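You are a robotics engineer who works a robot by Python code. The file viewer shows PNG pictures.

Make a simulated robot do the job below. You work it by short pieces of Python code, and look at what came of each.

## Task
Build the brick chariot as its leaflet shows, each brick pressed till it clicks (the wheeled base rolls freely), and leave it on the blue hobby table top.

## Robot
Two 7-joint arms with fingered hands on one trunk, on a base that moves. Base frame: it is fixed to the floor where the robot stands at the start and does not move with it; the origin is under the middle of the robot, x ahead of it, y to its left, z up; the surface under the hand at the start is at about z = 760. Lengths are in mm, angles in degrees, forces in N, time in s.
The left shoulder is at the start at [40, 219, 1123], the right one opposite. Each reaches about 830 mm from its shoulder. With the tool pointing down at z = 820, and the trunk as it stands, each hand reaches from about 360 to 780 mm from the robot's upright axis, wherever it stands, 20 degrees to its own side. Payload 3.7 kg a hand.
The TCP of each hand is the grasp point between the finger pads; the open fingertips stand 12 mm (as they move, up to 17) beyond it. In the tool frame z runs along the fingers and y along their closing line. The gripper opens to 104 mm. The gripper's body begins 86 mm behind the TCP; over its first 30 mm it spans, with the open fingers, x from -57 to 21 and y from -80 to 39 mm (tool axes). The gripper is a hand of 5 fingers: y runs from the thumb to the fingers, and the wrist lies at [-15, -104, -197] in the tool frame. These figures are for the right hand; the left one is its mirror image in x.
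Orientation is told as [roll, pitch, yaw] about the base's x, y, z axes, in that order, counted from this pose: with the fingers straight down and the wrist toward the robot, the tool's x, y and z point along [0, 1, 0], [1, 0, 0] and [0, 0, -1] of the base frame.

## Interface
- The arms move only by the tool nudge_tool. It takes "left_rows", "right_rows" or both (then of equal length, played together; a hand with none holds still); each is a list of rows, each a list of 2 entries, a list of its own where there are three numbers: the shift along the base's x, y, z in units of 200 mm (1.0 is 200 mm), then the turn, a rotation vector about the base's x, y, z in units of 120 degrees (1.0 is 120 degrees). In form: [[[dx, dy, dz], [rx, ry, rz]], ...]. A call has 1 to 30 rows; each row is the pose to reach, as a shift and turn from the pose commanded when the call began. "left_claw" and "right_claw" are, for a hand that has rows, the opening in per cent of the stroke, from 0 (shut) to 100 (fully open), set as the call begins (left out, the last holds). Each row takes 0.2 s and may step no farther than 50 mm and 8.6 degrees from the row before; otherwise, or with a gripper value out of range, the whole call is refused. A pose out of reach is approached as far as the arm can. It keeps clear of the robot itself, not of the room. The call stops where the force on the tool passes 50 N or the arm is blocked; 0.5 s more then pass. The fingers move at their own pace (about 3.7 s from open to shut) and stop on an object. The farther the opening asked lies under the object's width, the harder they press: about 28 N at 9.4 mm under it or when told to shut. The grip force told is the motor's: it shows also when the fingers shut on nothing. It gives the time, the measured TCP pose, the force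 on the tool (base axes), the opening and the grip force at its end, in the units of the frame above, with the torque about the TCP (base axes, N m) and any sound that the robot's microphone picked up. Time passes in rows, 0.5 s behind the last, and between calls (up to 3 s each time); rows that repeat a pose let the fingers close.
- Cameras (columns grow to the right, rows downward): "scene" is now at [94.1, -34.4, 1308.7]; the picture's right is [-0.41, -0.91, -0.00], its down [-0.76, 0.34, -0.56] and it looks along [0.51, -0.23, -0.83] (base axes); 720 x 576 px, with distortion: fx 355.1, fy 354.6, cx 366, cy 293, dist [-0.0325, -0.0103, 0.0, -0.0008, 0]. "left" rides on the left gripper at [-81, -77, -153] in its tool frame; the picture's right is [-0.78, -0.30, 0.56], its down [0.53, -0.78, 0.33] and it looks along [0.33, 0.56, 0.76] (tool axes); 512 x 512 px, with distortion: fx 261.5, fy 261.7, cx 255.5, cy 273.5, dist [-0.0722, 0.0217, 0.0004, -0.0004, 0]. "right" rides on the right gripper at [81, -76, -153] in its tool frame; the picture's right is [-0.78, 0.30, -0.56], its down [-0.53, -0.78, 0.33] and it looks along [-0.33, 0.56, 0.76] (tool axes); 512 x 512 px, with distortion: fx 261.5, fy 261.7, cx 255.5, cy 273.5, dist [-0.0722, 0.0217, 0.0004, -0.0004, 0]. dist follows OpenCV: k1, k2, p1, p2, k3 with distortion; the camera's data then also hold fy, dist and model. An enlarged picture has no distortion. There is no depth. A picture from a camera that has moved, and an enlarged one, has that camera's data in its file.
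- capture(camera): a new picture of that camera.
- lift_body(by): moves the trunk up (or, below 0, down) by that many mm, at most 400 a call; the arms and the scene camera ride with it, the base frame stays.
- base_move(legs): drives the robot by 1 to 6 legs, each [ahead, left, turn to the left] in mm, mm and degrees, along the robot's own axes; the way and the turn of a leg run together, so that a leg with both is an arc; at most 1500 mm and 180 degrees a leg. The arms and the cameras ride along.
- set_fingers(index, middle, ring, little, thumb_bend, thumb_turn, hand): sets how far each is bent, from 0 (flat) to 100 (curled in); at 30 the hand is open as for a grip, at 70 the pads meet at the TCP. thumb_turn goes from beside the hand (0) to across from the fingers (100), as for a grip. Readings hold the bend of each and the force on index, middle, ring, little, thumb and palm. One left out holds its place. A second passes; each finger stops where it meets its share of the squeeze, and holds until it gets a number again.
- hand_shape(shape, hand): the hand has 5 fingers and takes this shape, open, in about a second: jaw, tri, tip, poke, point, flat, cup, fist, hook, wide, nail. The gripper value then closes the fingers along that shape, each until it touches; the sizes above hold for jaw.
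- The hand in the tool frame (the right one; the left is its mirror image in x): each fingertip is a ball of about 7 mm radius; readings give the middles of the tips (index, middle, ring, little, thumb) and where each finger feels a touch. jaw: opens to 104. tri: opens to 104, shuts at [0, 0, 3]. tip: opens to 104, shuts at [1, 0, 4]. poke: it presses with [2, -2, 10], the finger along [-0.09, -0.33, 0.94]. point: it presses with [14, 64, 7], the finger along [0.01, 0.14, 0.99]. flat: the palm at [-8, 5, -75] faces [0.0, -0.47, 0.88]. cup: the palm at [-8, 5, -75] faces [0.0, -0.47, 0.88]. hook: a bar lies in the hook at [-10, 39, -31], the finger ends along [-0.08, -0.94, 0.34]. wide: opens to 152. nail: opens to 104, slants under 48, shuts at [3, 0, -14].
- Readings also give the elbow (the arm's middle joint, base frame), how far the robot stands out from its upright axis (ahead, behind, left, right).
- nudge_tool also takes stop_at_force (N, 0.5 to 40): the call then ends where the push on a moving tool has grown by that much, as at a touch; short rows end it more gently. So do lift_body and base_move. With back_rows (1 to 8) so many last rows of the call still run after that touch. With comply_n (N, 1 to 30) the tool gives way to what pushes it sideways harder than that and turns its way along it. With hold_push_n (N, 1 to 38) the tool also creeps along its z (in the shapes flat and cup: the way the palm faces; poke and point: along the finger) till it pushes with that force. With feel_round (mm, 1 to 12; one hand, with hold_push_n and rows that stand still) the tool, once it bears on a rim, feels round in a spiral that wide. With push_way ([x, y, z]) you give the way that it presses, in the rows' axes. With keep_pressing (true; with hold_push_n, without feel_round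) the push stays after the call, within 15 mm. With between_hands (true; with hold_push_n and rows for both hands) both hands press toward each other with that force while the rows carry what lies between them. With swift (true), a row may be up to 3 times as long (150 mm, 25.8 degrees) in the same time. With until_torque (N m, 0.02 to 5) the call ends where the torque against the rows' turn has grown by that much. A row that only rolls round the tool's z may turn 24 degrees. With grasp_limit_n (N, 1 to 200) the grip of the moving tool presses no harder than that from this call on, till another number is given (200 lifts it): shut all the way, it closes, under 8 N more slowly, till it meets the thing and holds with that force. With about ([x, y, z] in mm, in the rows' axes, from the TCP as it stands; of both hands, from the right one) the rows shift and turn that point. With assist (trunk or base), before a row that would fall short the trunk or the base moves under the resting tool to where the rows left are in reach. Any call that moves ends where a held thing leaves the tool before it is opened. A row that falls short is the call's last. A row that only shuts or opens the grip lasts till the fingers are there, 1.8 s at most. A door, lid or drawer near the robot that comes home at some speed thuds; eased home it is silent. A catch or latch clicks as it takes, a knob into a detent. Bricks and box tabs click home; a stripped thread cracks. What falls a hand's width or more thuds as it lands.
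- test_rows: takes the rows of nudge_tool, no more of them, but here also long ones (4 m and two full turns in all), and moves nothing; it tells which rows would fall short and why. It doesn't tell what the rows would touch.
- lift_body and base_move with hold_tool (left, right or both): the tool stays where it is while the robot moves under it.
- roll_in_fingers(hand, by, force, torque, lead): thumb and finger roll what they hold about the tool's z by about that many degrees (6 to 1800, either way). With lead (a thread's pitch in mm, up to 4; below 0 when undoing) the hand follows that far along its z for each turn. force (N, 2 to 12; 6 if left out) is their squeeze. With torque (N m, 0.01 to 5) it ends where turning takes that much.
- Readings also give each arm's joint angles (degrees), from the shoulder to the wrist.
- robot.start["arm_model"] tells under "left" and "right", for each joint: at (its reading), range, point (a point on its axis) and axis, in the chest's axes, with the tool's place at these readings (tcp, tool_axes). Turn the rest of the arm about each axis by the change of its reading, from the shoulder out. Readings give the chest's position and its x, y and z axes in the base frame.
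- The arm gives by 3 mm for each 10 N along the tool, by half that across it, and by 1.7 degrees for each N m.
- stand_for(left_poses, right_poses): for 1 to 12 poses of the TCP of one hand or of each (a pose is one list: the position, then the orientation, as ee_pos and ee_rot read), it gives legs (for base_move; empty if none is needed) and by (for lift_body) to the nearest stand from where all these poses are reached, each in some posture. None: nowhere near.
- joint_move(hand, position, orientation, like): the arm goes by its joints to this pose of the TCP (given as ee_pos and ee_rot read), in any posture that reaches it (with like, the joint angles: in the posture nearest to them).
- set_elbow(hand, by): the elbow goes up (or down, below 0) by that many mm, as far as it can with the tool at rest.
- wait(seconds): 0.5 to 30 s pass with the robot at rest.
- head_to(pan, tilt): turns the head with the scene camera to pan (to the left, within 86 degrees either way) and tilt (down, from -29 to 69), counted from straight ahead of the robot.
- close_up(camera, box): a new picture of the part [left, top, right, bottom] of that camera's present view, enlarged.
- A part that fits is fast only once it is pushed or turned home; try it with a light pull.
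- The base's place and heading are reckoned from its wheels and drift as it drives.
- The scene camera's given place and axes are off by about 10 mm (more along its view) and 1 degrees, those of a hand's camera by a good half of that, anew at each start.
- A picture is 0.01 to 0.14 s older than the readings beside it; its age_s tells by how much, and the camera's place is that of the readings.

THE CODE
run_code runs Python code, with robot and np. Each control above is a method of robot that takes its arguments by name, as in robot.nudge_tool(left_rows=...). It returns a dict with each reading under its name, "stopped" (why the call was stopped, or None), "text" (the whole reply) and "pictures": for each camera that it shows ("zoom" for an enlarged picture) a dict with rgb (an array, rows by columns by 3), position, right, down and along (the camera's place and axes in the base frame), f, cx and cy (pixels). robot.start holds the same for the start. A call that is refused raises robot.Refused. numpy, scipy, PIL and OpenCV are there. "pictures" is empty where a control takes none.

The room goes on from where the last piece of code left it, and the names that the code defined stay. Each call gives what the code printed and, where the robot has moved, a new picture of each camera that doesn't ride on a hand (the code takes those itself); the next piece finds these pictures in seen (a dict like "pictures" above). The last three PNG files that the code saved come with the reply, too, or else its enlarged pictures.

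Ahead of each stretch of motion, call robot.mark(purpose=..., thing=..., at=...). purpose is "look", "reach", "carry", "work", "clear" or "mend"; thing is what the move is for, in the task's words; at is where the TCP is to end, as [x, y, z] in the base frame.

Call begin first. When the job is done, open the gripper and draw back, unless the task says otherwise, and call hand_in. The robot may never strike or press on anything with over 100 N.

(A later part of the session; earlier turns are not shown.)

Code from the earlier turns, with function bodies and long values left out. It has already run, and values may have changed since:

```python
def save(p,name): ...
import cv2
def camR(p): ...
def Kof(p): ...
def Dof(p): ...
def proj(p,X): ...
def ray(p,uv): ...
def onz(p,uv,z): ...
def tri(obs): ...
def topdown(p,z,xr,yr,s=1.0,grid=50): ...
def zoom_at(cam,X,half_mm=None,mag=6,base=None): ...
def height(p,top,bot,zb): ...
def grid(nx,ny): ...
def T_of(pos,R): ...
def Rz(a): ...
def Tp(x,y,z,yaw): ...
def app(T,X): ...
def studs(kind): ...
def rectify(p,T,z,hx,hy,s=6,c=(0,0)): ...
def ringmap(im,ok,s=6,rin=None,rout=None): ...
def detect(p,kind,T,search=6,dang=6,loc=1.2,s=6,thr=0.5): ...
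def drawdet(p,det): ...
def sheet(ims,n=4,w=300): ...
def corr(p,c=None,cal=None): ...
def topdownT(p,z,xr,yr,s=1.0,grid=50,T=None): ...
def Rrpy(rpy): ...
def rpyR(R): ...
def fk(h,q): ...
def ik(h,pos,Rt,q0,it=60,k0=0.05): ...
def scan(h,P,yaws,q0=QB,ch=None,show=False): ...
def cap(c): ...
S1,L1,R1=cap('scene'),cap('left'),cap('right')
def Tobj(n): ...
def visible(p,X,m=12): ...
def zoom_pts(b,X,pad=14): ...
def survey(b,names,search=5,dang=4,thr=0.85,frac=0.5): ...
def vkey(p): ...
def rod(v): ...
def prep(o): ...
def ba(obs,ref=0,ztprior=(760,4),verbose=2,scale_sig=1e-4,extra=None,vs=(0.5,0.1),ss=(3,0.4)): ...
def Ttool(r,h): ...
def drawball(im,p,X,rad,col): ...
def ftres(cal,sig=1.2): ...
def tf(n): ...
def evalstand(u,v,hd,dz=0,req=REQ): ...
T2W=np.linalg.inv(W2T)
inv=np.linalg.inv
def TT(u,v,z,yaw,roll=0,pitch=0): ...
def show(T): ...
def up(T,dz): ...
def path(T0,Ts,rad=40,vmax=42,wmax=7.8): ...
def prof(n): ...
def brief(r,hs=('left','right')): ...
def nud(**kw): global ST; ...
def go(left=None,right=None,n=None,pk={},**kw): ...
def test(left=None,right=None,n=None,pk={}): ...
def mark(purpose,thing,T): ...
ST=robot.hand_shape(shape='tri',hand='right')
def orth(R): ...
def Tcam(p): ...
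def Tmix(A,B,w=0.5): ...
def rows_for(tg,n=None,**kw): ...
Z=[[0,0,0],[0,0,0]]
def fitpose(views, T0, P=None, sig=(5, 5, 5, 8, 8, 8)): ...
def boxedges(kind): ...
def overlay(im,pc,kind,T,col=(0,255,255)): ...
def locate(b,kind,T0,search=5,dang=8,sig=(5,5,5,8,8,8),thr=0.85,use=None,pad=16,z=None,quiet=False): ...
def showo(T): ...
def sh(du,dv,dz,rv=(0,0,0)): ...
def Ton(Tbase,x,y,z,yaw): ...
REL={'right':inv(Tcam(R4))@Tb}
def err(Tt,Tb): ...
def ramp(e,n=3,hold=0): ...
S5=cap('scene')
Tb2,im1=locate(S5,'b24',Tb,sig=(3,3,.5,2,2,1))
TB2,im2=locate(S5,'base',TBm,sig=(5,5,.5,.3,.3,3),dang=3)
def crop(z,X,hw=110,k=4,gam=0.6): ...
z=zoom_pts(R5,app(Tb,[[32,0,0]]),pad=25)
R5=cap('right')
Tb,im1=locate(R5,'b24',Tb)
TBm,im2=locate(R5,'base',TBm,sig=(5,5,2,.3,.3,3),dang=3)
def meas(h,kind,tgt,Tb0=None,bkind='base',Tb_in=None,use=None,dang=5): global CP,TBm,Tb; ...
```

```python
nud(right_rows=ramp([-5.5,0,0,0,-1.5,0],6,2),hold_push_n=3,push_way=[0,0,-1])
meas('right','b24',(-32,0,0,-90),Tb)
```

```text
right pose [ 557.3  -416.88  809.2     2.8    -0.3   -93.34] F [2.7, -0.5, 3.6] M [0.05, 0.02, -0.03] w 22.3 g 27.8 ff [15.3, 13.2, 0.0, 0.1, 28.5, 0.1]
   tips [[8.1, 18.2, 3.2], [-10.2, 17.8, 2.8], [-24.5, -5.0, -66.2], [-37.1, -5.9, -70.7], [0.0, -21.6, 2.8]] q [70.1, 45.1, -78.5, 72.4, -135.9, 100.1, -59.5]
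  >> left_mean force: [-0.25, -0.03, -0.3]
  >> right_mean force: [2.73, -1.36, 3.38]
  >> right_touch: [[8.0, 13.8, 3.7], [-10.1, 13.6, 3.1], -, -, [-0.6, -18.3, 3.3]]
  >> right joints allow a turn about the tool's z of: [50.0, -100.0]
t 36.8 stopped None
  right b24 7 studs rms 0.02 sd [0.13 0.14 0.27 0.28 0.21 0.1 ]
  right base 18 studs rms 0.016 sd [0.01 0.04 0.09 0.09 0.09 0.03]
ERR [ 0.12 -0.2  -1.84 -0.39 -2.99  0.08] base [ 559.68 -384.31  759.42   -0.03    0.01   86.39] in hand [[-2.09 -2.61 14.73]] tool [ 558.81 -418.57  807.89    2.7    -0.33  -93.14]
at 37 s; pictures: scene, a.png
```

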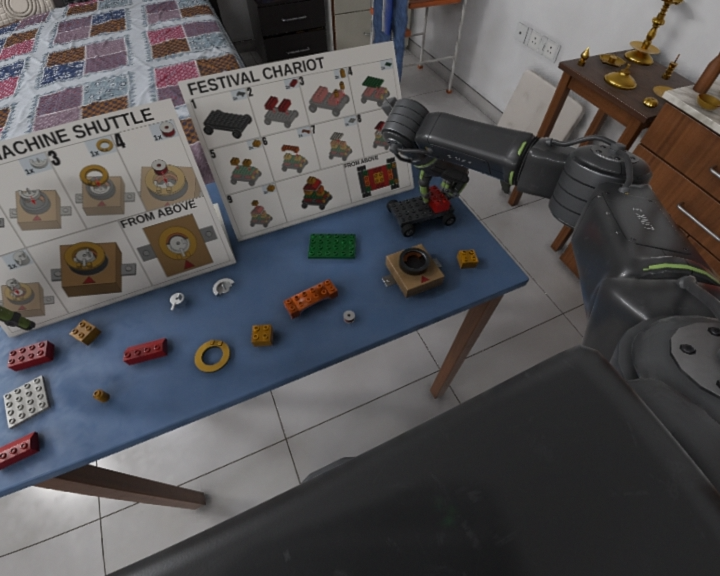

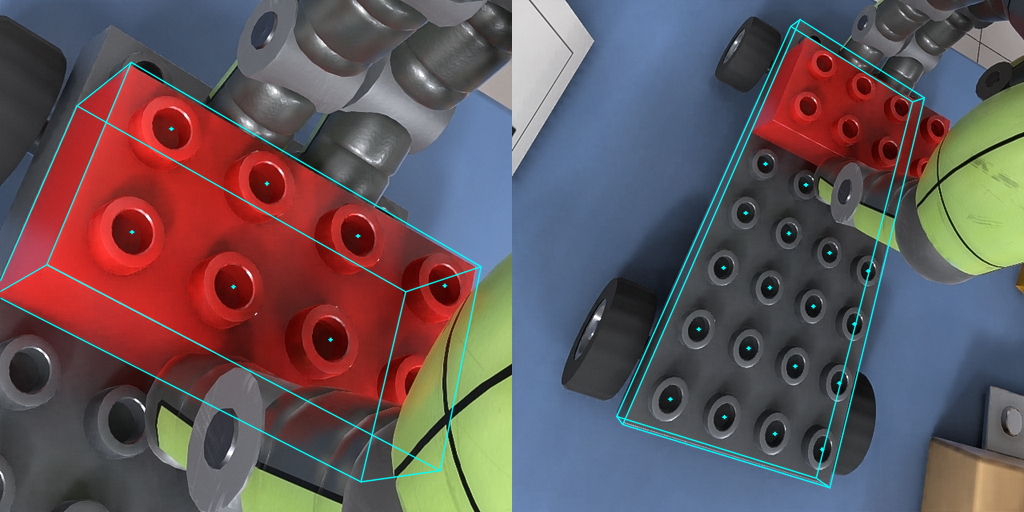

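```python
Tpr=Ton(TBm,-32,15,19.2+3.4+11,-90);Tpr=T_of(Tpr[:3,3],TT(0,0,0,-93.5)[:3,:3]);print(show(Tpr))
mark('work','first red brick',Tpr)
nud(right_rows=[sh(1.5,0,0.5)]*3,right_claw=44)
meas('right','b24',(-32,0,0,-90),Tb)
```

```text
[ 542.73 -415.22  824.78    0.      0.    -93.5 ]
right pose [ 558.28 -418.2   807.4     3.     -0.4   -93.24] F [-0.6, 0.0, -0.8] M [-0.01, -0.01, -0.01] w 48.4 g 0.1 ff [0.1, 0.0, 0.1, 0.1, 0.0, 0.0]
   tips [[8.5, 30.2, 4.3], [-9.2, 29.6, 3.7], [-24.8, -7.4, -60.1], [-35.9, -8.1, -64.7], [0.3, -35.4, 2.6]] q [70.0, 45.2, -78.6, 72.7, -136.1, 99.9, -59.2]
  >> left_mean force: [0.24, -0.37, -0.44]
  >> right_mean force: [0.15, -0.18, 1.25]
  >> right joints allow a turn about the tool's z of: [50.0, -100.0]
t 38.0 stopped None
none found
none found
Traceback (most recent call last):
  File "code38", line 5, in <module>
    meas('right','b24',(-32,0,0,-90),Tb)
    ~~~~^^^^^^^^^^^^^^^^^^^^^^^^^^^^^^^^
  File "code36", line 7, in meas
    Tx,im2=locate(CP,bkind,TBm@off,sig=(5,5,2,.3,.3,3),dang=3,use=use);TBm=Tx@inv(off);meas.b=locate.last
                                                                           ~~^~~~~~~~~
ValueError: matmul: Input operand 0 does not have enough dimensions (has 0, gufunc core with signature (n?,k),(k,m?)->(n?,m?) requires 1)
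at 38 s; pictures: scene, 155_zoom.png, 156_zoom.png
```

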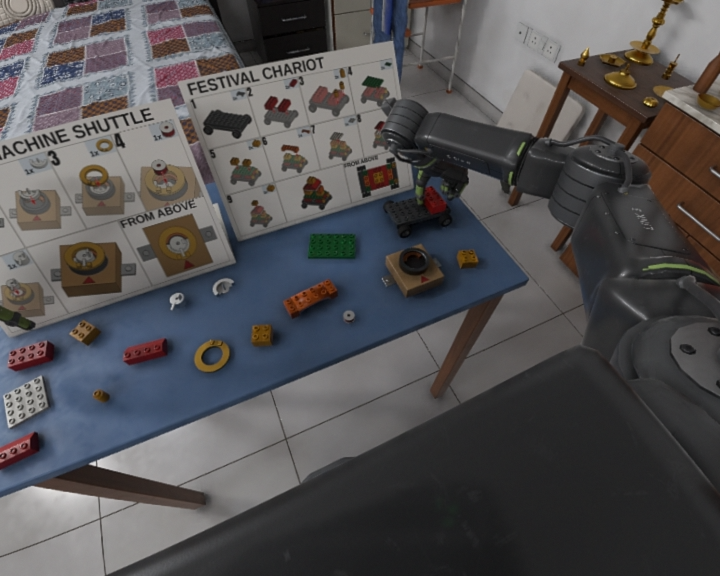

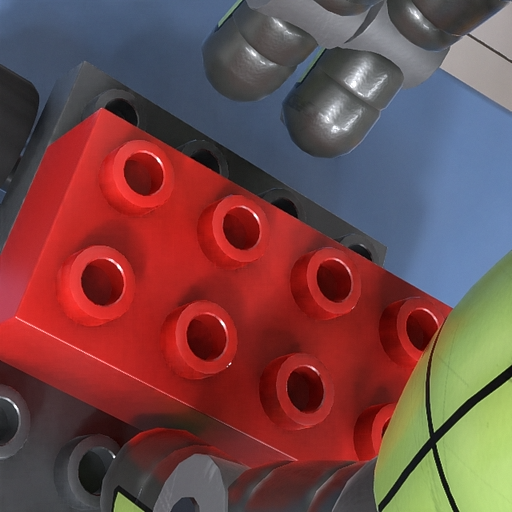

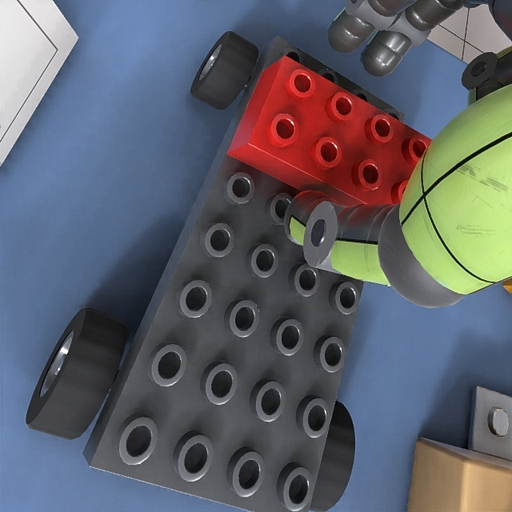

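```python
TBm=TBm@Tp(8,0,0,0)
meas('right','b24',(-32,0,0,-90),Ton(TBm,-32,0,2,-90))
```

```text
right b24 6 studs rms 0.013 sd [0.14 0.13 0.27 0.31 0.28 0.12]
  right base 17 studs rms 0.01 sd [0.01 0.04 0.1  0.09 0.1  0.03]
ERR [ 0.06 -0.2  -1.89 -0.44 -2.89  0.01] base [ 560.03 -375.69  759.98   -0.19   -0.27   86.38] in hand [[ -2.16 -11.07  13.57]] tool [ 558.67 -418.3   807.51    2.98   -0.46  -93.05]
at 38 s; pictures: a.png
```

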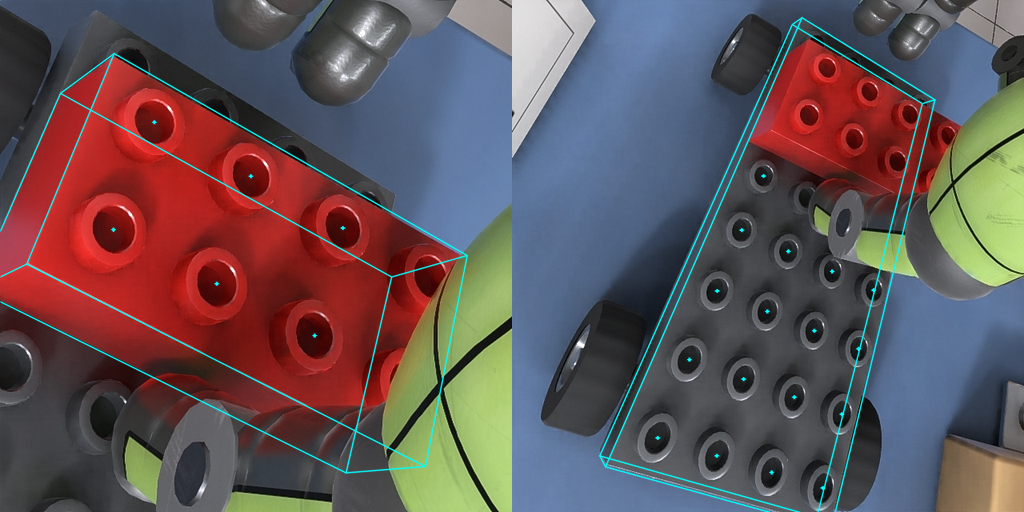

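```python
Tpr=Ton(TBm,-32,15,19.2+3.4+11,-90);Tpr=T_of(Tpr[:3,3],TT(0,0,0,-93.6)[:3,:3]);print(show(Tpr))
mark('work','first red brick',Tpr)
nud(right_rows=ramp([0,4,26,-1.5,0,0],3))
R=rows_for({'right':[up(Tpr,7)]},4);R['right_rows']+=R['right_rows'][-1:]*2
nud(**R,right_claw=3)
meas('right','b24',(-32,0,0,-90),Tb)
```

```text
[ 542.75 -406.41  825.35    0.      0.    -93.6 ]
right pose [ 559.06 -413.55  833.2     3.3    -1.4   -93.14] F [-0.6, 0.1, -0.8] M [-0.01, -0.01, 0.01] w 46.7 g 0.1 ff [0.1, 0.0, 0.0, 0.0, 0.0, 0.1]
   tips [[8.5, 30.2, 4.3], [-9.2, 29.6, 3.7], [-24.7, -7.4, -55.1], [-37.0, -7.6, -62.5], [0.6, -30.4, 2.9]] q [72.5, 45.4, -78.6, 74.8, -136.0, 103.5, -59.5]
  >> right joints allow a turn about the tool's z of: [60.0, -100.0]
t 38.9 stopped None
right pose [ 543.   -405.39  832.4    -0.3    -0.3   -93.84] F [1.3, -0.9, -1.2] M [-0.03, 0.01, -0.01] w 10.6 g 0.1 ff [0.0, 0.0, 0.0, 0.0, 0.0, 0.0]
   tips [[9.0, 8.8, 4.5], [-8.7, 8.7, 3.2], [-24.7, -7.4, -55.1], [-35.9, -8.3, -61.5], [-0.4, -16.6, 3.1]] q [72.2, 45.7, -78.1, 76.3, -133.4, 106.6, -59.6]
  >> left_mean force: [-0.21, -0.1, 0.32]
  >> right_mean force: [-0.23, -0.18, 0.2]
  >> right joints allow a turn about the tool's z of: [60.0, -100.0]
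t 40.6 stopped None
  right b24 5 studs rms 0.011 sd [0.11 0.15 0.3  0.4  0.39 0.17]
  right base 20 studs rms 0.012 sd [0.01 0.03 0.08 0.1  0.09 0.03]
ERR [-0.01 -0.03 -1.77 -0.09 -2.72 -0.15] base [ 558.98 -378.09  760.84   -0.02   -0.18   86.37] in hand [[15.22  2.51 38.33]] tool [ 541.97 -406.19  832.77   -0.16   -0.4   -93.72]
at 41 s; pictures: scene, a.png
```

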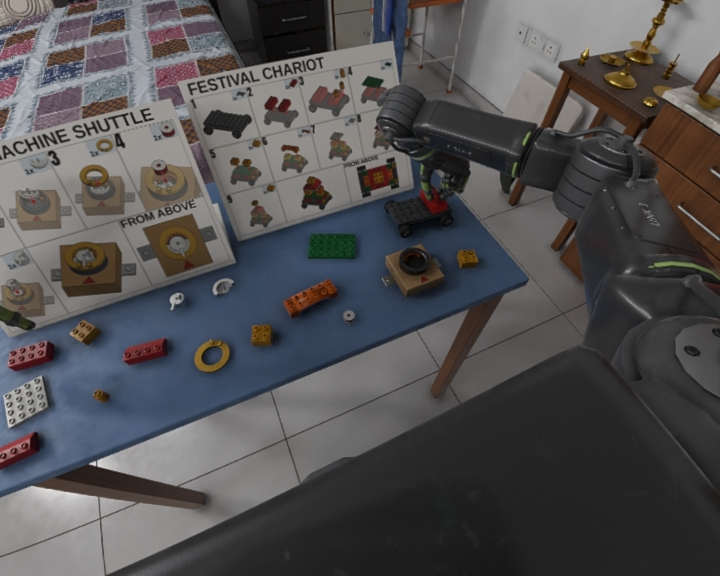

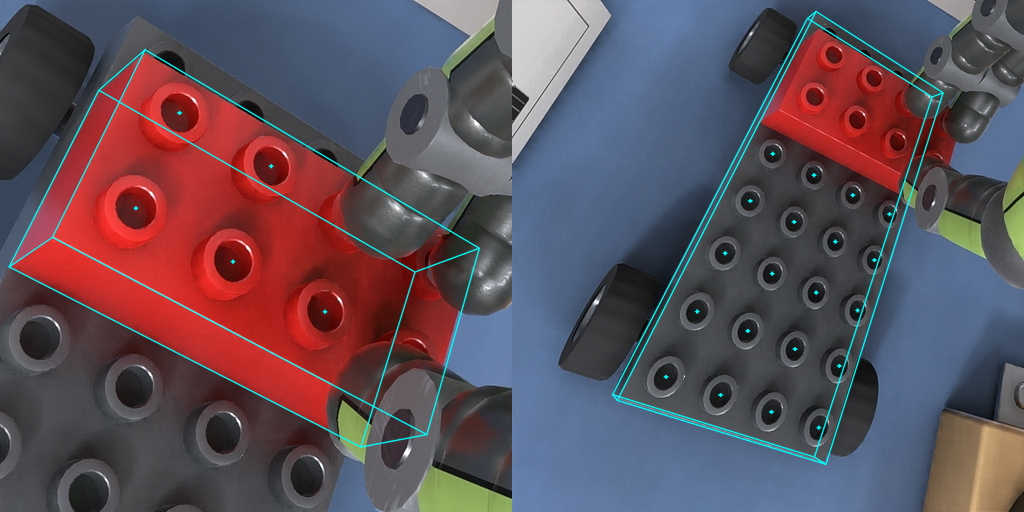

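```python
nud(right_rows=[sh(-0.5,-2.8,-1)]*8,hold_push_n=30,push_way=[0,0,-1])
meas('right','b24',(-32,0,0,-90),Tb)
```

```text
right pose [ 542.44 -406.92  823.8     0.9    -0.4   -94.04] F [-1.3, -0.5, 29.1] M [-0.02, -0.06, -0.04] w 6.2 g 9.2 ff [22.4, 0.6, 0.0, 0.0, 16.0, 0.0]
   tips [[7.2, 2.1, 0.5], [-9.0, 4.0, 1.6], [-23.9, -5.2, -64.5], [-36.6, -5.5, -70.0], [-0.6, -12.2, 3.6]] q [71.2, 45.4, -78.4, 75.0, -134.1, 104.5, -59.0]
  >> left_mean force: [0.11, -0.11, 0.13]
  >> right_mean force: [-1.22, 0.47, 23.65]
  >> right_touch: [[2.6, 3.3, 8.9], [-10.4, 0.1, 9.0], -, -, [0.0, -13.0, 10.2]]
  >> right joints allow a turn about the tool's z of: [60.0, -100.0]
  >> heard: click
t 42.8 stopped None
  right b24 4 studs rms 0.003 sd [0.15 0.22 0.45 0.46 0.47 0.17]
  right base 20 studs rms 0.012 sd [0.01 0.03 0.08 0.1  0.09 0.03]
ERR [-0.13 -0.04 -0.19  0.09  0.29 -0.11] base [ 559.99 -372.83  759.67   -0.04   -0.16   86.36] in hand [[13.9  -3.75 32.36]] tool [ 543.41 -407.09  823.86    0.85   -0.55  -93.99]
at 43 s; pictures: scene, a.png
```

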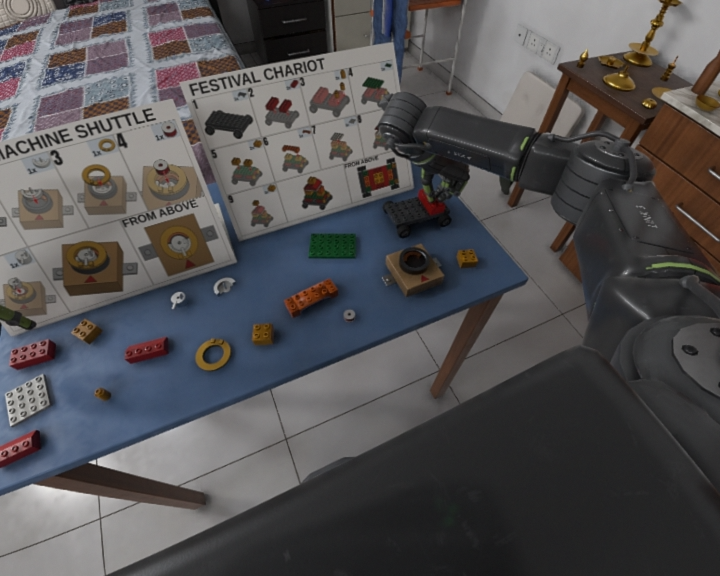

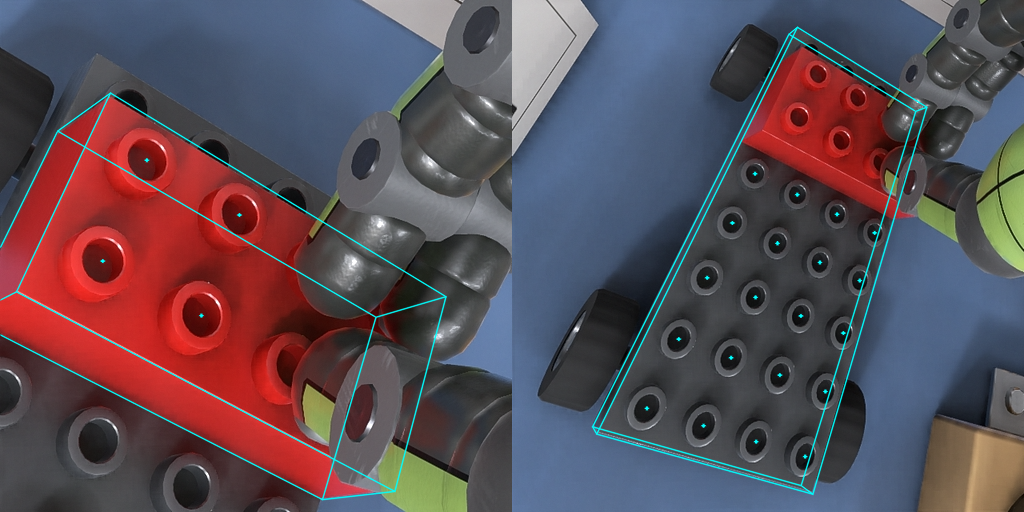

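```python
b=showo(TBm);TG=TT(b[0],b[1],791.5,b[5]-90)
mark('reach','wheeled base',TG)
nud(right_rows=ramp([0,0,16],2))
go(right=[up(TG,40)],right_claw=79)
CP=cap('right');TBm,im=locate(CP,'base',TBm,sig=(5,5,2,.3,.3,3),dang=3,search=7);print(showo(TBm),show(Tcam(CP)),app(inv(Tcam(CP)),TBm[:3,3]));save(im,'a.png')
```

```text
right pose [ 541.56 -408.7   825.     -0.1    -0.3   -93.74] F [-0.1, -0.2, 2.6] M [0.0, 0.02, -0.01] w 2.2 g 0.1 ff [0.9, 1.1, 0.1, 0.0, 0.0, 0.0]
   tips [[8.0, 9.3, 4.2], [-9.6, 9.8, 3.8], [-25.4, -7.4, -55.6], [-36.0, -8.3, -62.8], [0.4, -9.6, 3.4]] q [71.7, 45.7, -78.5, 75.6, -133.5, 105.4, -59.6]
  >> right_touch: [[7.8, 9.1, 9.9], [-8.8, 6.5, 9.7], -, -, -]
  >> right joints allow a turn about the tool's z of: [60.0, -100.0]
  >> stopped in row 2 (right hand): the held thing left the tool; the commanded pose is now the measured one
t 44.2 stopped stopped in row 2 (right hand): the held thing left the tool; the commanded pose is now the measured one
right pose [ 561.56 -371.36  828.7     0.4     0.2    -3.74] F [-0.5, -0.5, 0.1] M [-0.02, 0.03, -0.01] w 80.1 g 0.1 ff [0.0, 0.0, 0.0, 0.1, 0.0, 0.0]
   tips [[7.5, 48.0, 4.6], [-8.6, 48.4, 4.5], [-25.8, -6.7, -55.1], [-36.0, -8.3, -62.8], [-0.4, -48.8, 2.6]] q [71.9, 65.3, -83.1, 92.4, -121.9, 50.5, -138.0]
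  >> right joints allow a turn about the tool's z of: [140.0, -20.0]
t 47.8 stopped None
  right base 16 studs rms 0.01 sd [0.08 0.05 0.14 0.09 0.08 0.03]
[ 559.41 -375.18  760.71    0.12   -0.03   88.11] [ 561.5  -370.52  829.79    0.33    0.04   -3.61] [[-5.19 -1.75 69.05]]
at 48 s; pictures: scene, a.png
```

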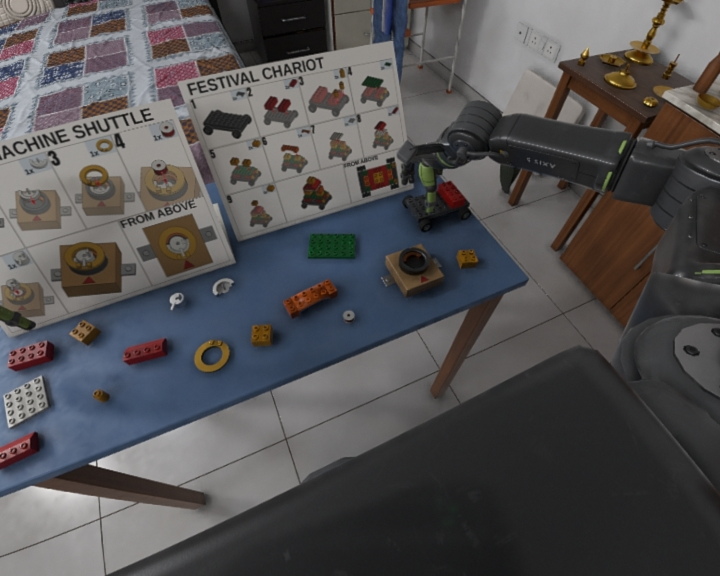

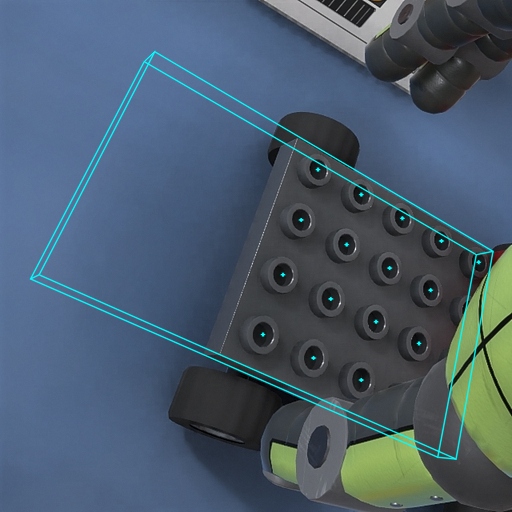

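```python
class Stop(Exception): pass
def nud(ok=False,**kw):
    global ST
    ST=robot.nudge_tool(**kw); brief(ST,[h for h in('left','right') if h+'_rows' in kw])
    if ST['stopped'] and not ok: raise Stop(ST['stopped'])
    return ST
TBm=TBm@Tp(-48,0,0,0)
CP=cap('right');TBm,im=locate(CP,'base',TBm,sig=(5,5,2,.3,.3,3),dang=3,search=5);print(showo(TBm),app(inv(Tcam(CP)),TBm[:3,3]));save(im,'a.png')
S=cap('scene');T2,im=locate(S,'base',TBm,sig=(5,5,1,.3,.3,3),dang=3,search=5);print(showo(T2));save(im,'b.png')
b=showo(TBm);TG=TT(b[0],b[1],791.5,b[5]-90)
test(right=[up(TG,42),TG],n=8,pk=dict(rad=15))
```

```text
right base 16 studs rms 0.012 sd [0.08 0.06 0.12 0.09 0.08 0.03]
[ 557.77 -423.1   760.65    0.13   -0.01   88.08] [[-53.11  -0.36  68.83]]
  scene base 16 studs rms 0.345 sd [0.31 0.4  0.43 0.11 0.08 0.08]
[ 559.94 -424.8   759.06   -0.01   -0.28   88.96]
8 rows
every row is in reach
right fingertips at the last pose, as now bent (base frame): [[398.0, -618.0, 787.0], [392.0, -632.0, 787.0], [335.0, -625.0, 846.0], [329.0, -634.0, 853.0], [307.0, -585.0, 788.0]]
at 48 s; pictures: scene, a.png, b.png
```

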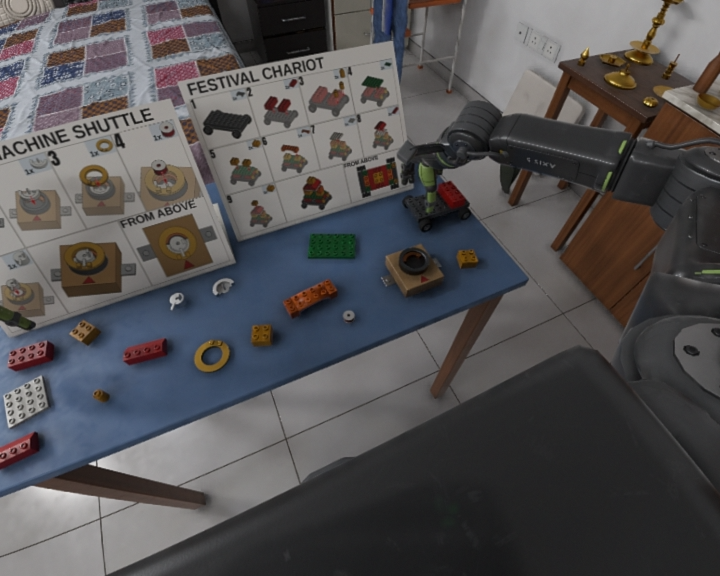

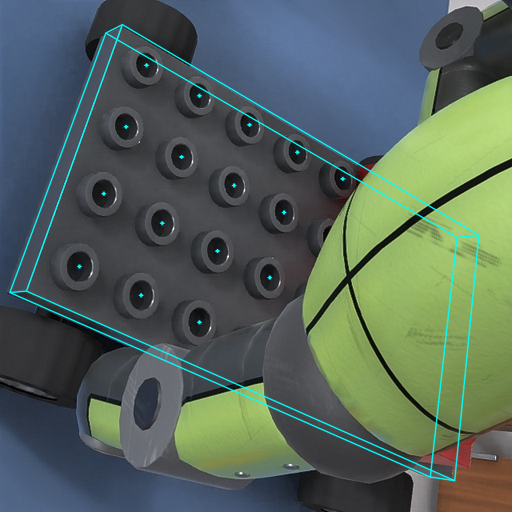

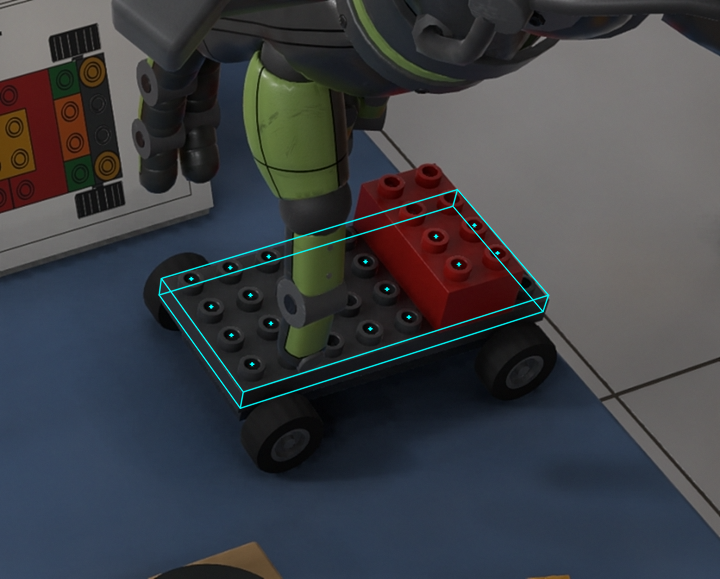

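```python
mark('reach','wheeled base',TG)
go(right=[up(TG,40),TG],n=7,pk=dict(rad=18))
CP=cap('right');TBm,im=locate(CP,'base',TBm,sig=(5,5,2,.3,.3,3),dang=3,search=5,use=list(range(12,32)));print(showo(TBm),show(Tcam(CP)),app(inv(Tcam(CP)),TBm[:3,3]));save(im,'a.png')
```

```text
right pose [ 556.3  -424.12  790.4    -0.3    -0.1    -2.04] F [1.2, 0.4, -0.9] M [0.02, -0.01, -0.03] w 80.1 g 0.1 ff [0.0, 0.0, 0.1, 0.1, 0.0, 0.0]
   tips [[7.5, 48.0, 4.6], [-8.6, 48.4, 4.5], [-25.8, -6.7, -55.1], [-36.0, -8.3, -62.8], [-0.4, -48.8, 2.6]] q [67.4, 67.3, -83.7, 84.2, -116.1, 40.9, -149.4]
  >> right joints allow a turn about the tool's z of: [130.0, -10.0]
t 50.0 stopped None
  right base 20 studs rms 0.014 sd [0.03 0.04 0.07 0.07 0.07 0.03]
[ 556.6  -424.87  760.92   -0.01    0.05   88.11] [ 556.47 -426.17  792.24   -0.37    0.07   -2.12] [[ 1.5   0.12 31.31]]
at 50 s; pictures: scene, a.png
```

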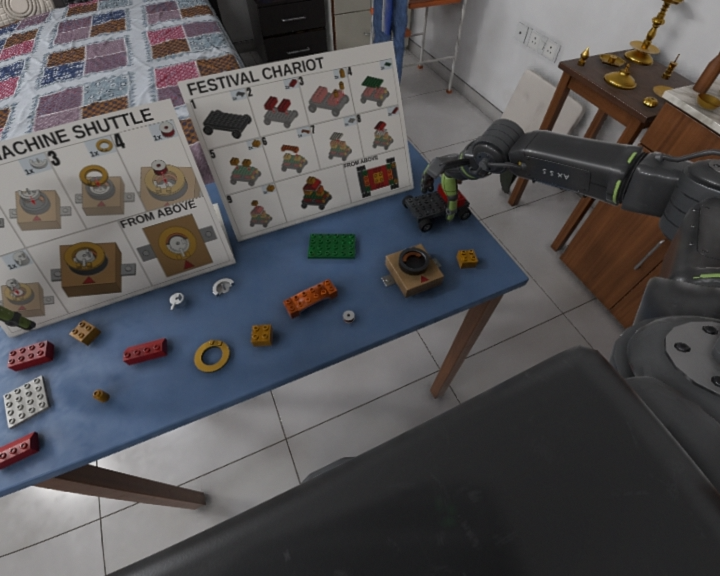

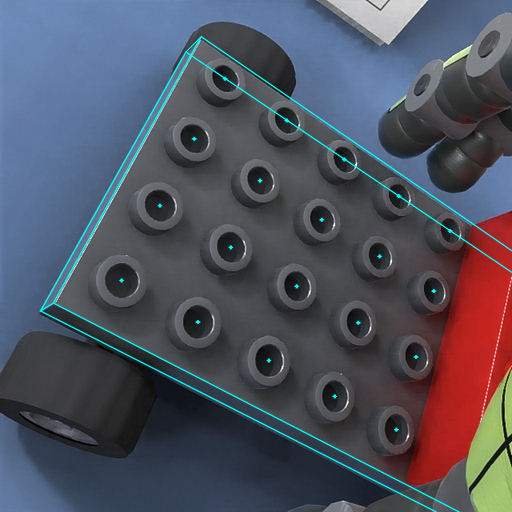

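```python
nud(right_rows=[Z],right_claw=0)
CP=cap('right');TBm,im=locate(CP,'base',TBm,dang=3,search=5,use=list(range(12,32)));print(showo(TBm),show(Tcam(CP)),app(inv(Tcam(CP)),TBm[:3,3]));save(im,'a.png')
REL['right']=inv(Tcam(CP))@TBm
s=3;xr=(400,680);yr=(-260,120)
im=topdownT(corr(S1),760.4,xr,yr,s,50)
def drawrect(im,c,yaw,x0,x1,y0,y1,col):
    P=app(Tp(c[0],c[1],0,yaw),[[x0,y0,0],[x1,y0,0],[x1,y1,0],[x0,y1,0]])
    cv2.polylines(im,[np.c_[(yr[1]-P[:,1])*s,(xr[1]-P[:,0])*s].astype(np.int32)],True,col,1,cv2.LINE_AA)
c=(556,-44);yw=96
drawrect(im,c,yw,-64,64,-32,32,(0,255,255))
for sx in(-1,1):
    for sy in(-1,1): drawrect(im,c,yw,sx*37,sx*66,sy*34,sy*49,(0,255,255))
save(im,'b.png')
```

```text
right pose [ 556.3  -424.12  790.5    -0.3     0.1    -2.24] F [-0.4, 0.7, 0.7] M [0.04, 0.04, -0.04] w 51.6 g 27.9 ff [14.4, 13.2, 0.1, 0.1, 27.6, 0.1]
   tips [[9.5, 36.7, 4.0], [-7.7, 37.5, 4.1], [-24.6, -7.3, -59.9], [-36.8, -6.5, -66.5], [0.7, -36.3, 2.8]] q [67.4, 67.3, -83.6, 84.2, -116.1, 41.0, -149.4]
  >> left_mean force: [-0.06, -0.01, -0.02]
  >> right_mean force: [-0.02, -0.08, 0.0]
  >> right_touch: [[8.8, 32.0, 3.6], [-8.3, 32.8, 3.8], -, -, [0.2, -30.8, 2.8]]
  >> right joints allow a turn about the tool's z of: [130.0, -10.0]
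t 51.7 stopped None
  right base 20 studs rms 0.011 sd [0.03 0.04 0.07 0.07 0.07 0.03]
[ 556.67 -425.15  760.7    -0.04    0.06   87.96] [ 556.41 -426.17  792.38   -0.37    0.11   -2.15] [[ 1.23  0.28 31.67]]
at 52 s; pictures: scene, a.png, b.png
```

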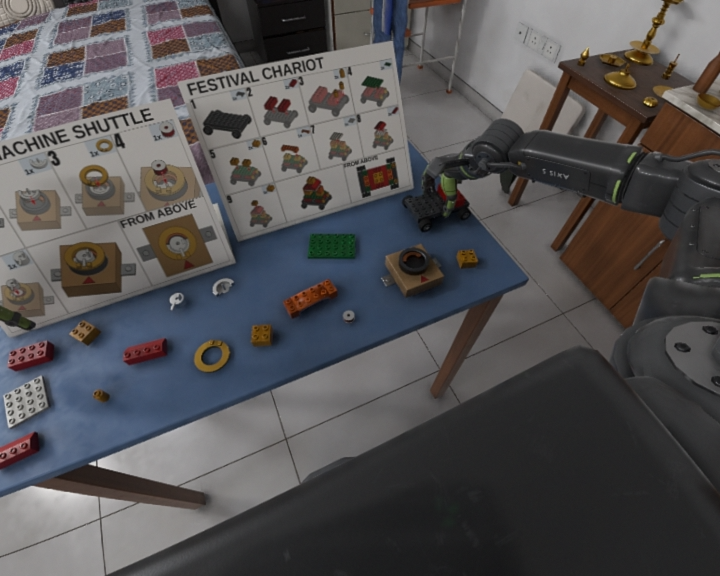

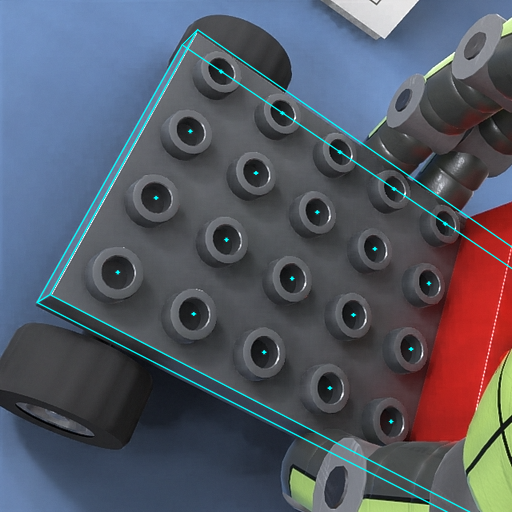

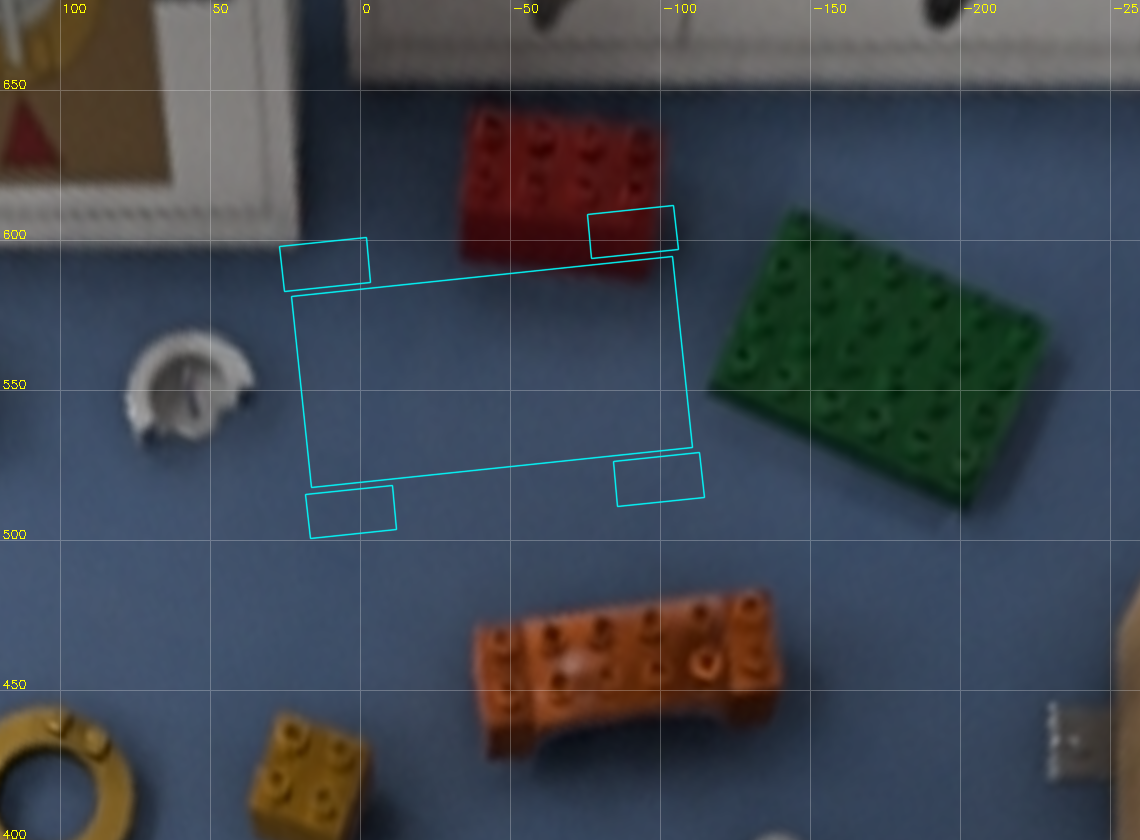

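```python
TBt=T2W@Tp(549,-45,760.4,100);Tt=TBt@inv(REL['right']);T0=Tcam(CP)
mark('carry','wheeled base',Tt)
go(right=[up(T0,45),up(Tt,45),up(Tt,7)],pk=dict(rad=30,vmax=38))
CP=cap('right');TBm,im=locate(CP,'base',Tcam(CP)@REL['right'],dang=3,search=5,use=list(range(12,32)));print(showo(TBm),show(Tcam(CP)),app(inv(Tcam(CP)),TBm[:3,3]));save(np.hstack([im,CP['rgb']]),'a.png')
```

```text
right pose [548.95 -43.62 799.    -0.4    0.     9.86] F [0.6, -0.4, -1.8] M [0.0, 0.0, 0.01] w 50.9 g 27.5 ff [14.3, 13.1, 0.0, 0.0, 27.6, 0.1]
   tips [[8.7, 36.2, 3.8], [-7.7, 37.5, 4.1], [-25.4, -5.1, -65.1], [-36.9, -5.9, -70.2], [0.7, -36.3, 2.8]] q [71.3, 26.7, -87.7, 94.2, -141.1, 67.8, -113.3]
  >> right_touch: [[8.7, 31.8, 4.6], [-7.6, 33.0, 4.4], -, -, [-0.6, -31.1, 3.0]]
  >> right joints allow a turn about the tool's z of: [120.0, -40.0]
t 55.6 stopped None
  right base 20 studs rms 0.013 sd [0.03 0.04 0.07 0.08 0.07 0.03]
[549.33 -42.28 767.27  -0.48  -0.43 100.52] [549.19 -43.16 799.1   -0.48  -0.08  10.02] [[ 1.11  0.24 31.82]]
at 56 s; pictures: scene, a.png
```

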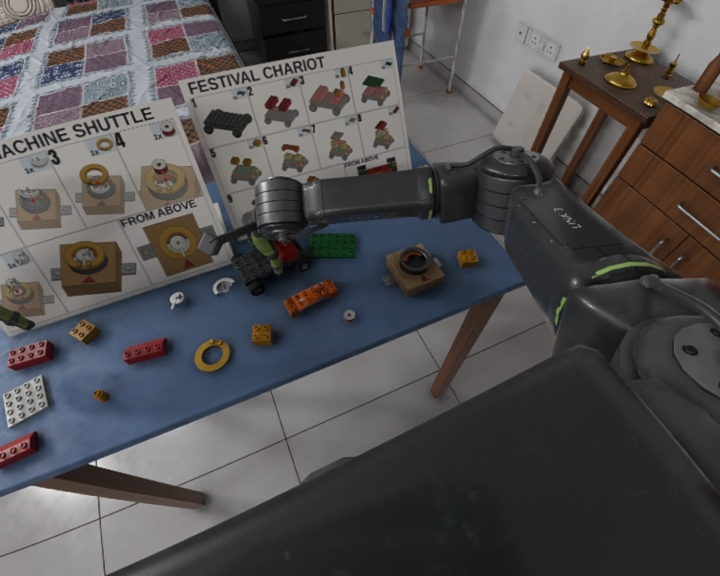

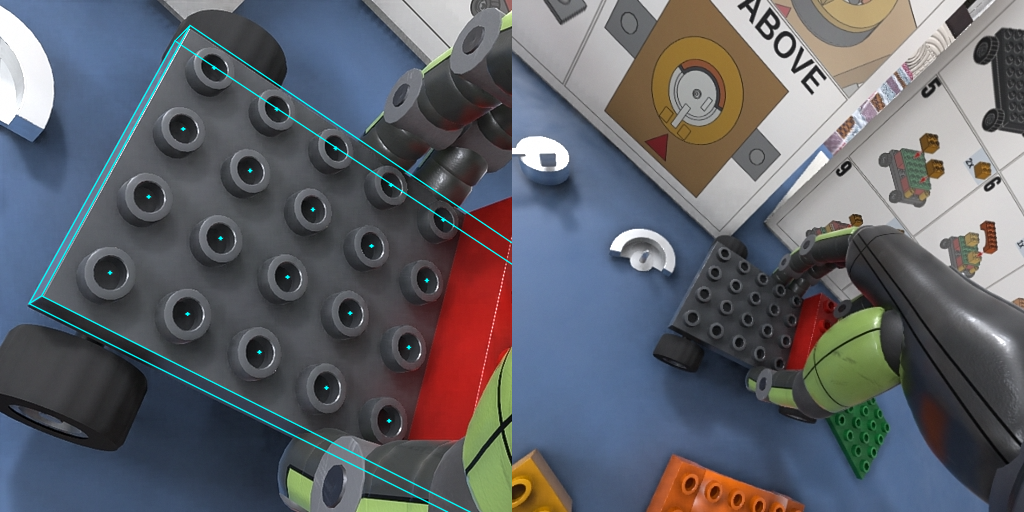

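```python
nud(ok=True,right_rows=[sh(-0.3,-2,-3.5),sh(-0.3,-2.5,-6),sh(-0.3,-2.5,-7.5),sh(-0.3,-2.5,-8.5)],stop_at_force=2.5)
CP=cap('right');TBm,im=locate(CP,'base',Tcam(CP)@REL['right'],dang=3,search=5,use=list(range(12,32)));print(showo(TBm),show(Tcam(CP)))
```

```text
right pose [550.58 -45.97 792.    -0.4    0.     9.86] F [1.0, -0.1, 1.1] M [0.03, 0.03, 0.04] w 51.0 g 27.6 ff [14.5, 13.6, 0.0, 0.0, 27.3, 0.1]
   tips [[8.7, 36.2, 3.8], [-7.7, 37.5, 4.1], [-25.4, -5.1, -65.1], [-36.9, -5.9, -70.2], [0.7, -36.3, 2.8]] q [70.7, 26.9, -88.0, 93.8, -141.7, 67.0, -113.3]
  >> right_touch: [[9.2, 32.0, 4.2], [-8.7, 32.2, 3.5], -, -, [-0.3, -31.1, 3.1]]
  >> right joints allow a turn about the tool's z of: [120.0, -40.0]
  >> stopped in row 4 (right hand): the force on the tool changed by as much as was asked; the commanded pose now lies on the row's line, as far along as the tool got
t 57.2 stopped stopped in row 4 (right hand): the force on the tool changed by as much as was asked; the commanded pose now lies on the row's line, as far along as the tool got
  right base 20 studs rms 0.015 sd [0.03 0.04 0.07 0.08 0.07 0.03]
[549.13 -45.15 759.17  -0.02   0.02 100.55] [549.3  -46.22 790.9   -0.44   0.1   10.06]
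at 57 s; pictures: scene, 202_zoom.png
```

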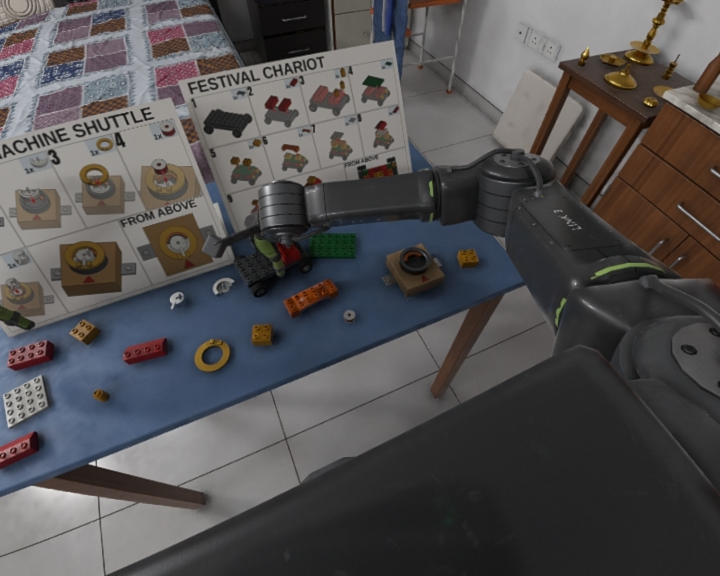

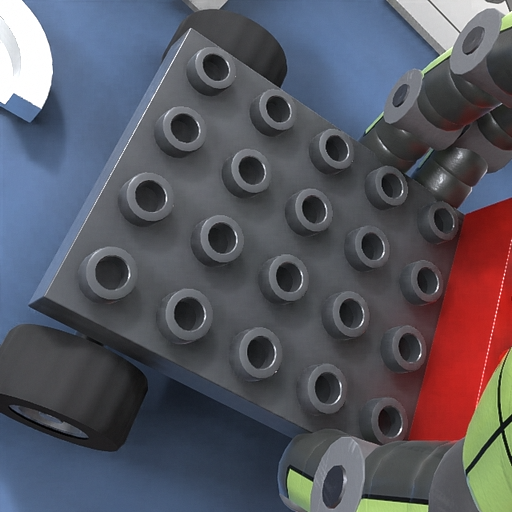

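```python
def Tnow(h): return Tmix(Tcam(cap(h)),Ttool(ST,h))
def rows_for(tg,n=None,**kw):
    ps={h:path(Tnow(h),Ts,**kw) for h,Ts in tg.items()}
    L=max(s[-1] for s,_ in ps.values()); m=2
    while prof(m)[1]<L: m+=1
    m=max(m,n or 0); out={}
    for h,(s,pts) in ps.items():
        f=prof(m)[0]*s[-1]; q=np.stack([np.interp(f,s,pts[:,k]) for k in range(6)],1)
        out[h+'_rows']=[[(a[:3]/200).tolist(),(a[3:]/120).tolist()] for a in q]
    return out
PARKR=TT(470,-320,890,-20)
mark('clear','wheeled base',PARKR)
nud(right_rows=[Z],right_claw=79)
a=tf('redL');TG=TT(a[0],a[1],779,a[2]);print(show(TG))
mark('reach','second red brick',TG)
ST=robot.hand_shape(shape='tri',hand='left')
T0=Tnow('right')
go(right=[up(T0,75),PARKR],left=[up(TG,45),TG],left_claw=80,pk=dict(rad=35))
CP=cap('left');Tb,im=locate(CP,'b24',Tobj('redL'));print(showo(Tb),show(Tcam(CP)),app(inv(Tcam(CP)),Tb[:3,3]));save(im,'a.png')
S=cap('scene');TBm,im=locate(S,'base',TBm,sig=(5,5,1,.3,.3,3),dang=3,search=7,use=list(range(12,32)));print(showo(TBm));save(im,'b.png')
```

```text
right pose [550.3  -46.09 791.6   -0.4    0.     9.86] F [-0.2, -0.2, -0.1] M [-0.01, -0.02, 0.0] w 85.6 g 0.2 ff [0.1, 0.1, 0.0, 0.1, 0.0, 0.1]
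   tips [[9.4, 49.2, 3.7], [-9.3, 48.1, 4.5], [-24.9, -7.2, -56.0], [-37.2, -7.6, -63.2], [-0.3, -49.3, 3.0]] q [70.6, 26.9, -88.1, 93.8, -141.8, 66.9, -113.2]
  >> left_mean force: [-0.2, 0.26, -0.07]
  >> right_mean force: [0.27, -0.11, 0.42]
  >> right joints allow a turn about the tool's z of: [120.0, -40.0]
t 58.5 stopped None
[534.91 392.82 779.     0.     0.    86.05]
left pose [532.75 391.79 778.4   -0.1    0.    85.86] F [-0.1, -0.8, -0.6] M [0.01, 0.01, -0.01] w 82.8 g 0.0 ff [0.0, 0.0, 0.1, 0.0, 0.1, 0.0]
   tips [[-8.8, 49.4, 4.2], [9.6, 48.9, 5.0], [25.3, -7.4, -55.0], [35.4, -9.3, -61.9], [0.0, -49.0, 3.1]] q [77.8, 44.8, -97.7, 78.7, -126.9, 92.8, -55.1]
right pose [ 470.62 -321.11  890.1     0.2    -0.1   -19.74] F [-0.2, 0.5, 0.1] M [0.0, 0.01, -0.02] w 83.8 g 0.1 ff [0.0, 0.0, 0.0, 0.0, 0.0, 0.1]
   tips [[9.4, 49.2, 3.7], [-9.3, 48.1, 4.5], [-24.9, -7.2, -56.0], [-37.2, -8.0, -61.5], [0.2, -48.5, 2.4]] q [75.1, 71.7, -79.5, 121.7, -131.4, 77.3, -105.6]
  >> left joints allow a turn about the tool's z of: [90.0, -70.0]
  >> right joints allow a turn about the tool's z of: [300.0, -40.0]
t 62.8 stopped None
  left b24 8 studs rms 0.018 sd [0.11 0.13 0.24 0.24 0.19 0.1 ]
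[534.59 392.34 758.6   -0.06   0.16  86.06] [533.6  390.98 778.42  -0.09  -0.03  85.75] [[-0.86  1.42 19.82]]
  scene base 20 studs rms 0.01 sd [0.04 0.22 0.25 0.06 0.06 0.03]
[549.25 -45.65 760.67  -0.01  -0.02 100.36]
at 63 s; pictures: scene, a.png, b.png
```

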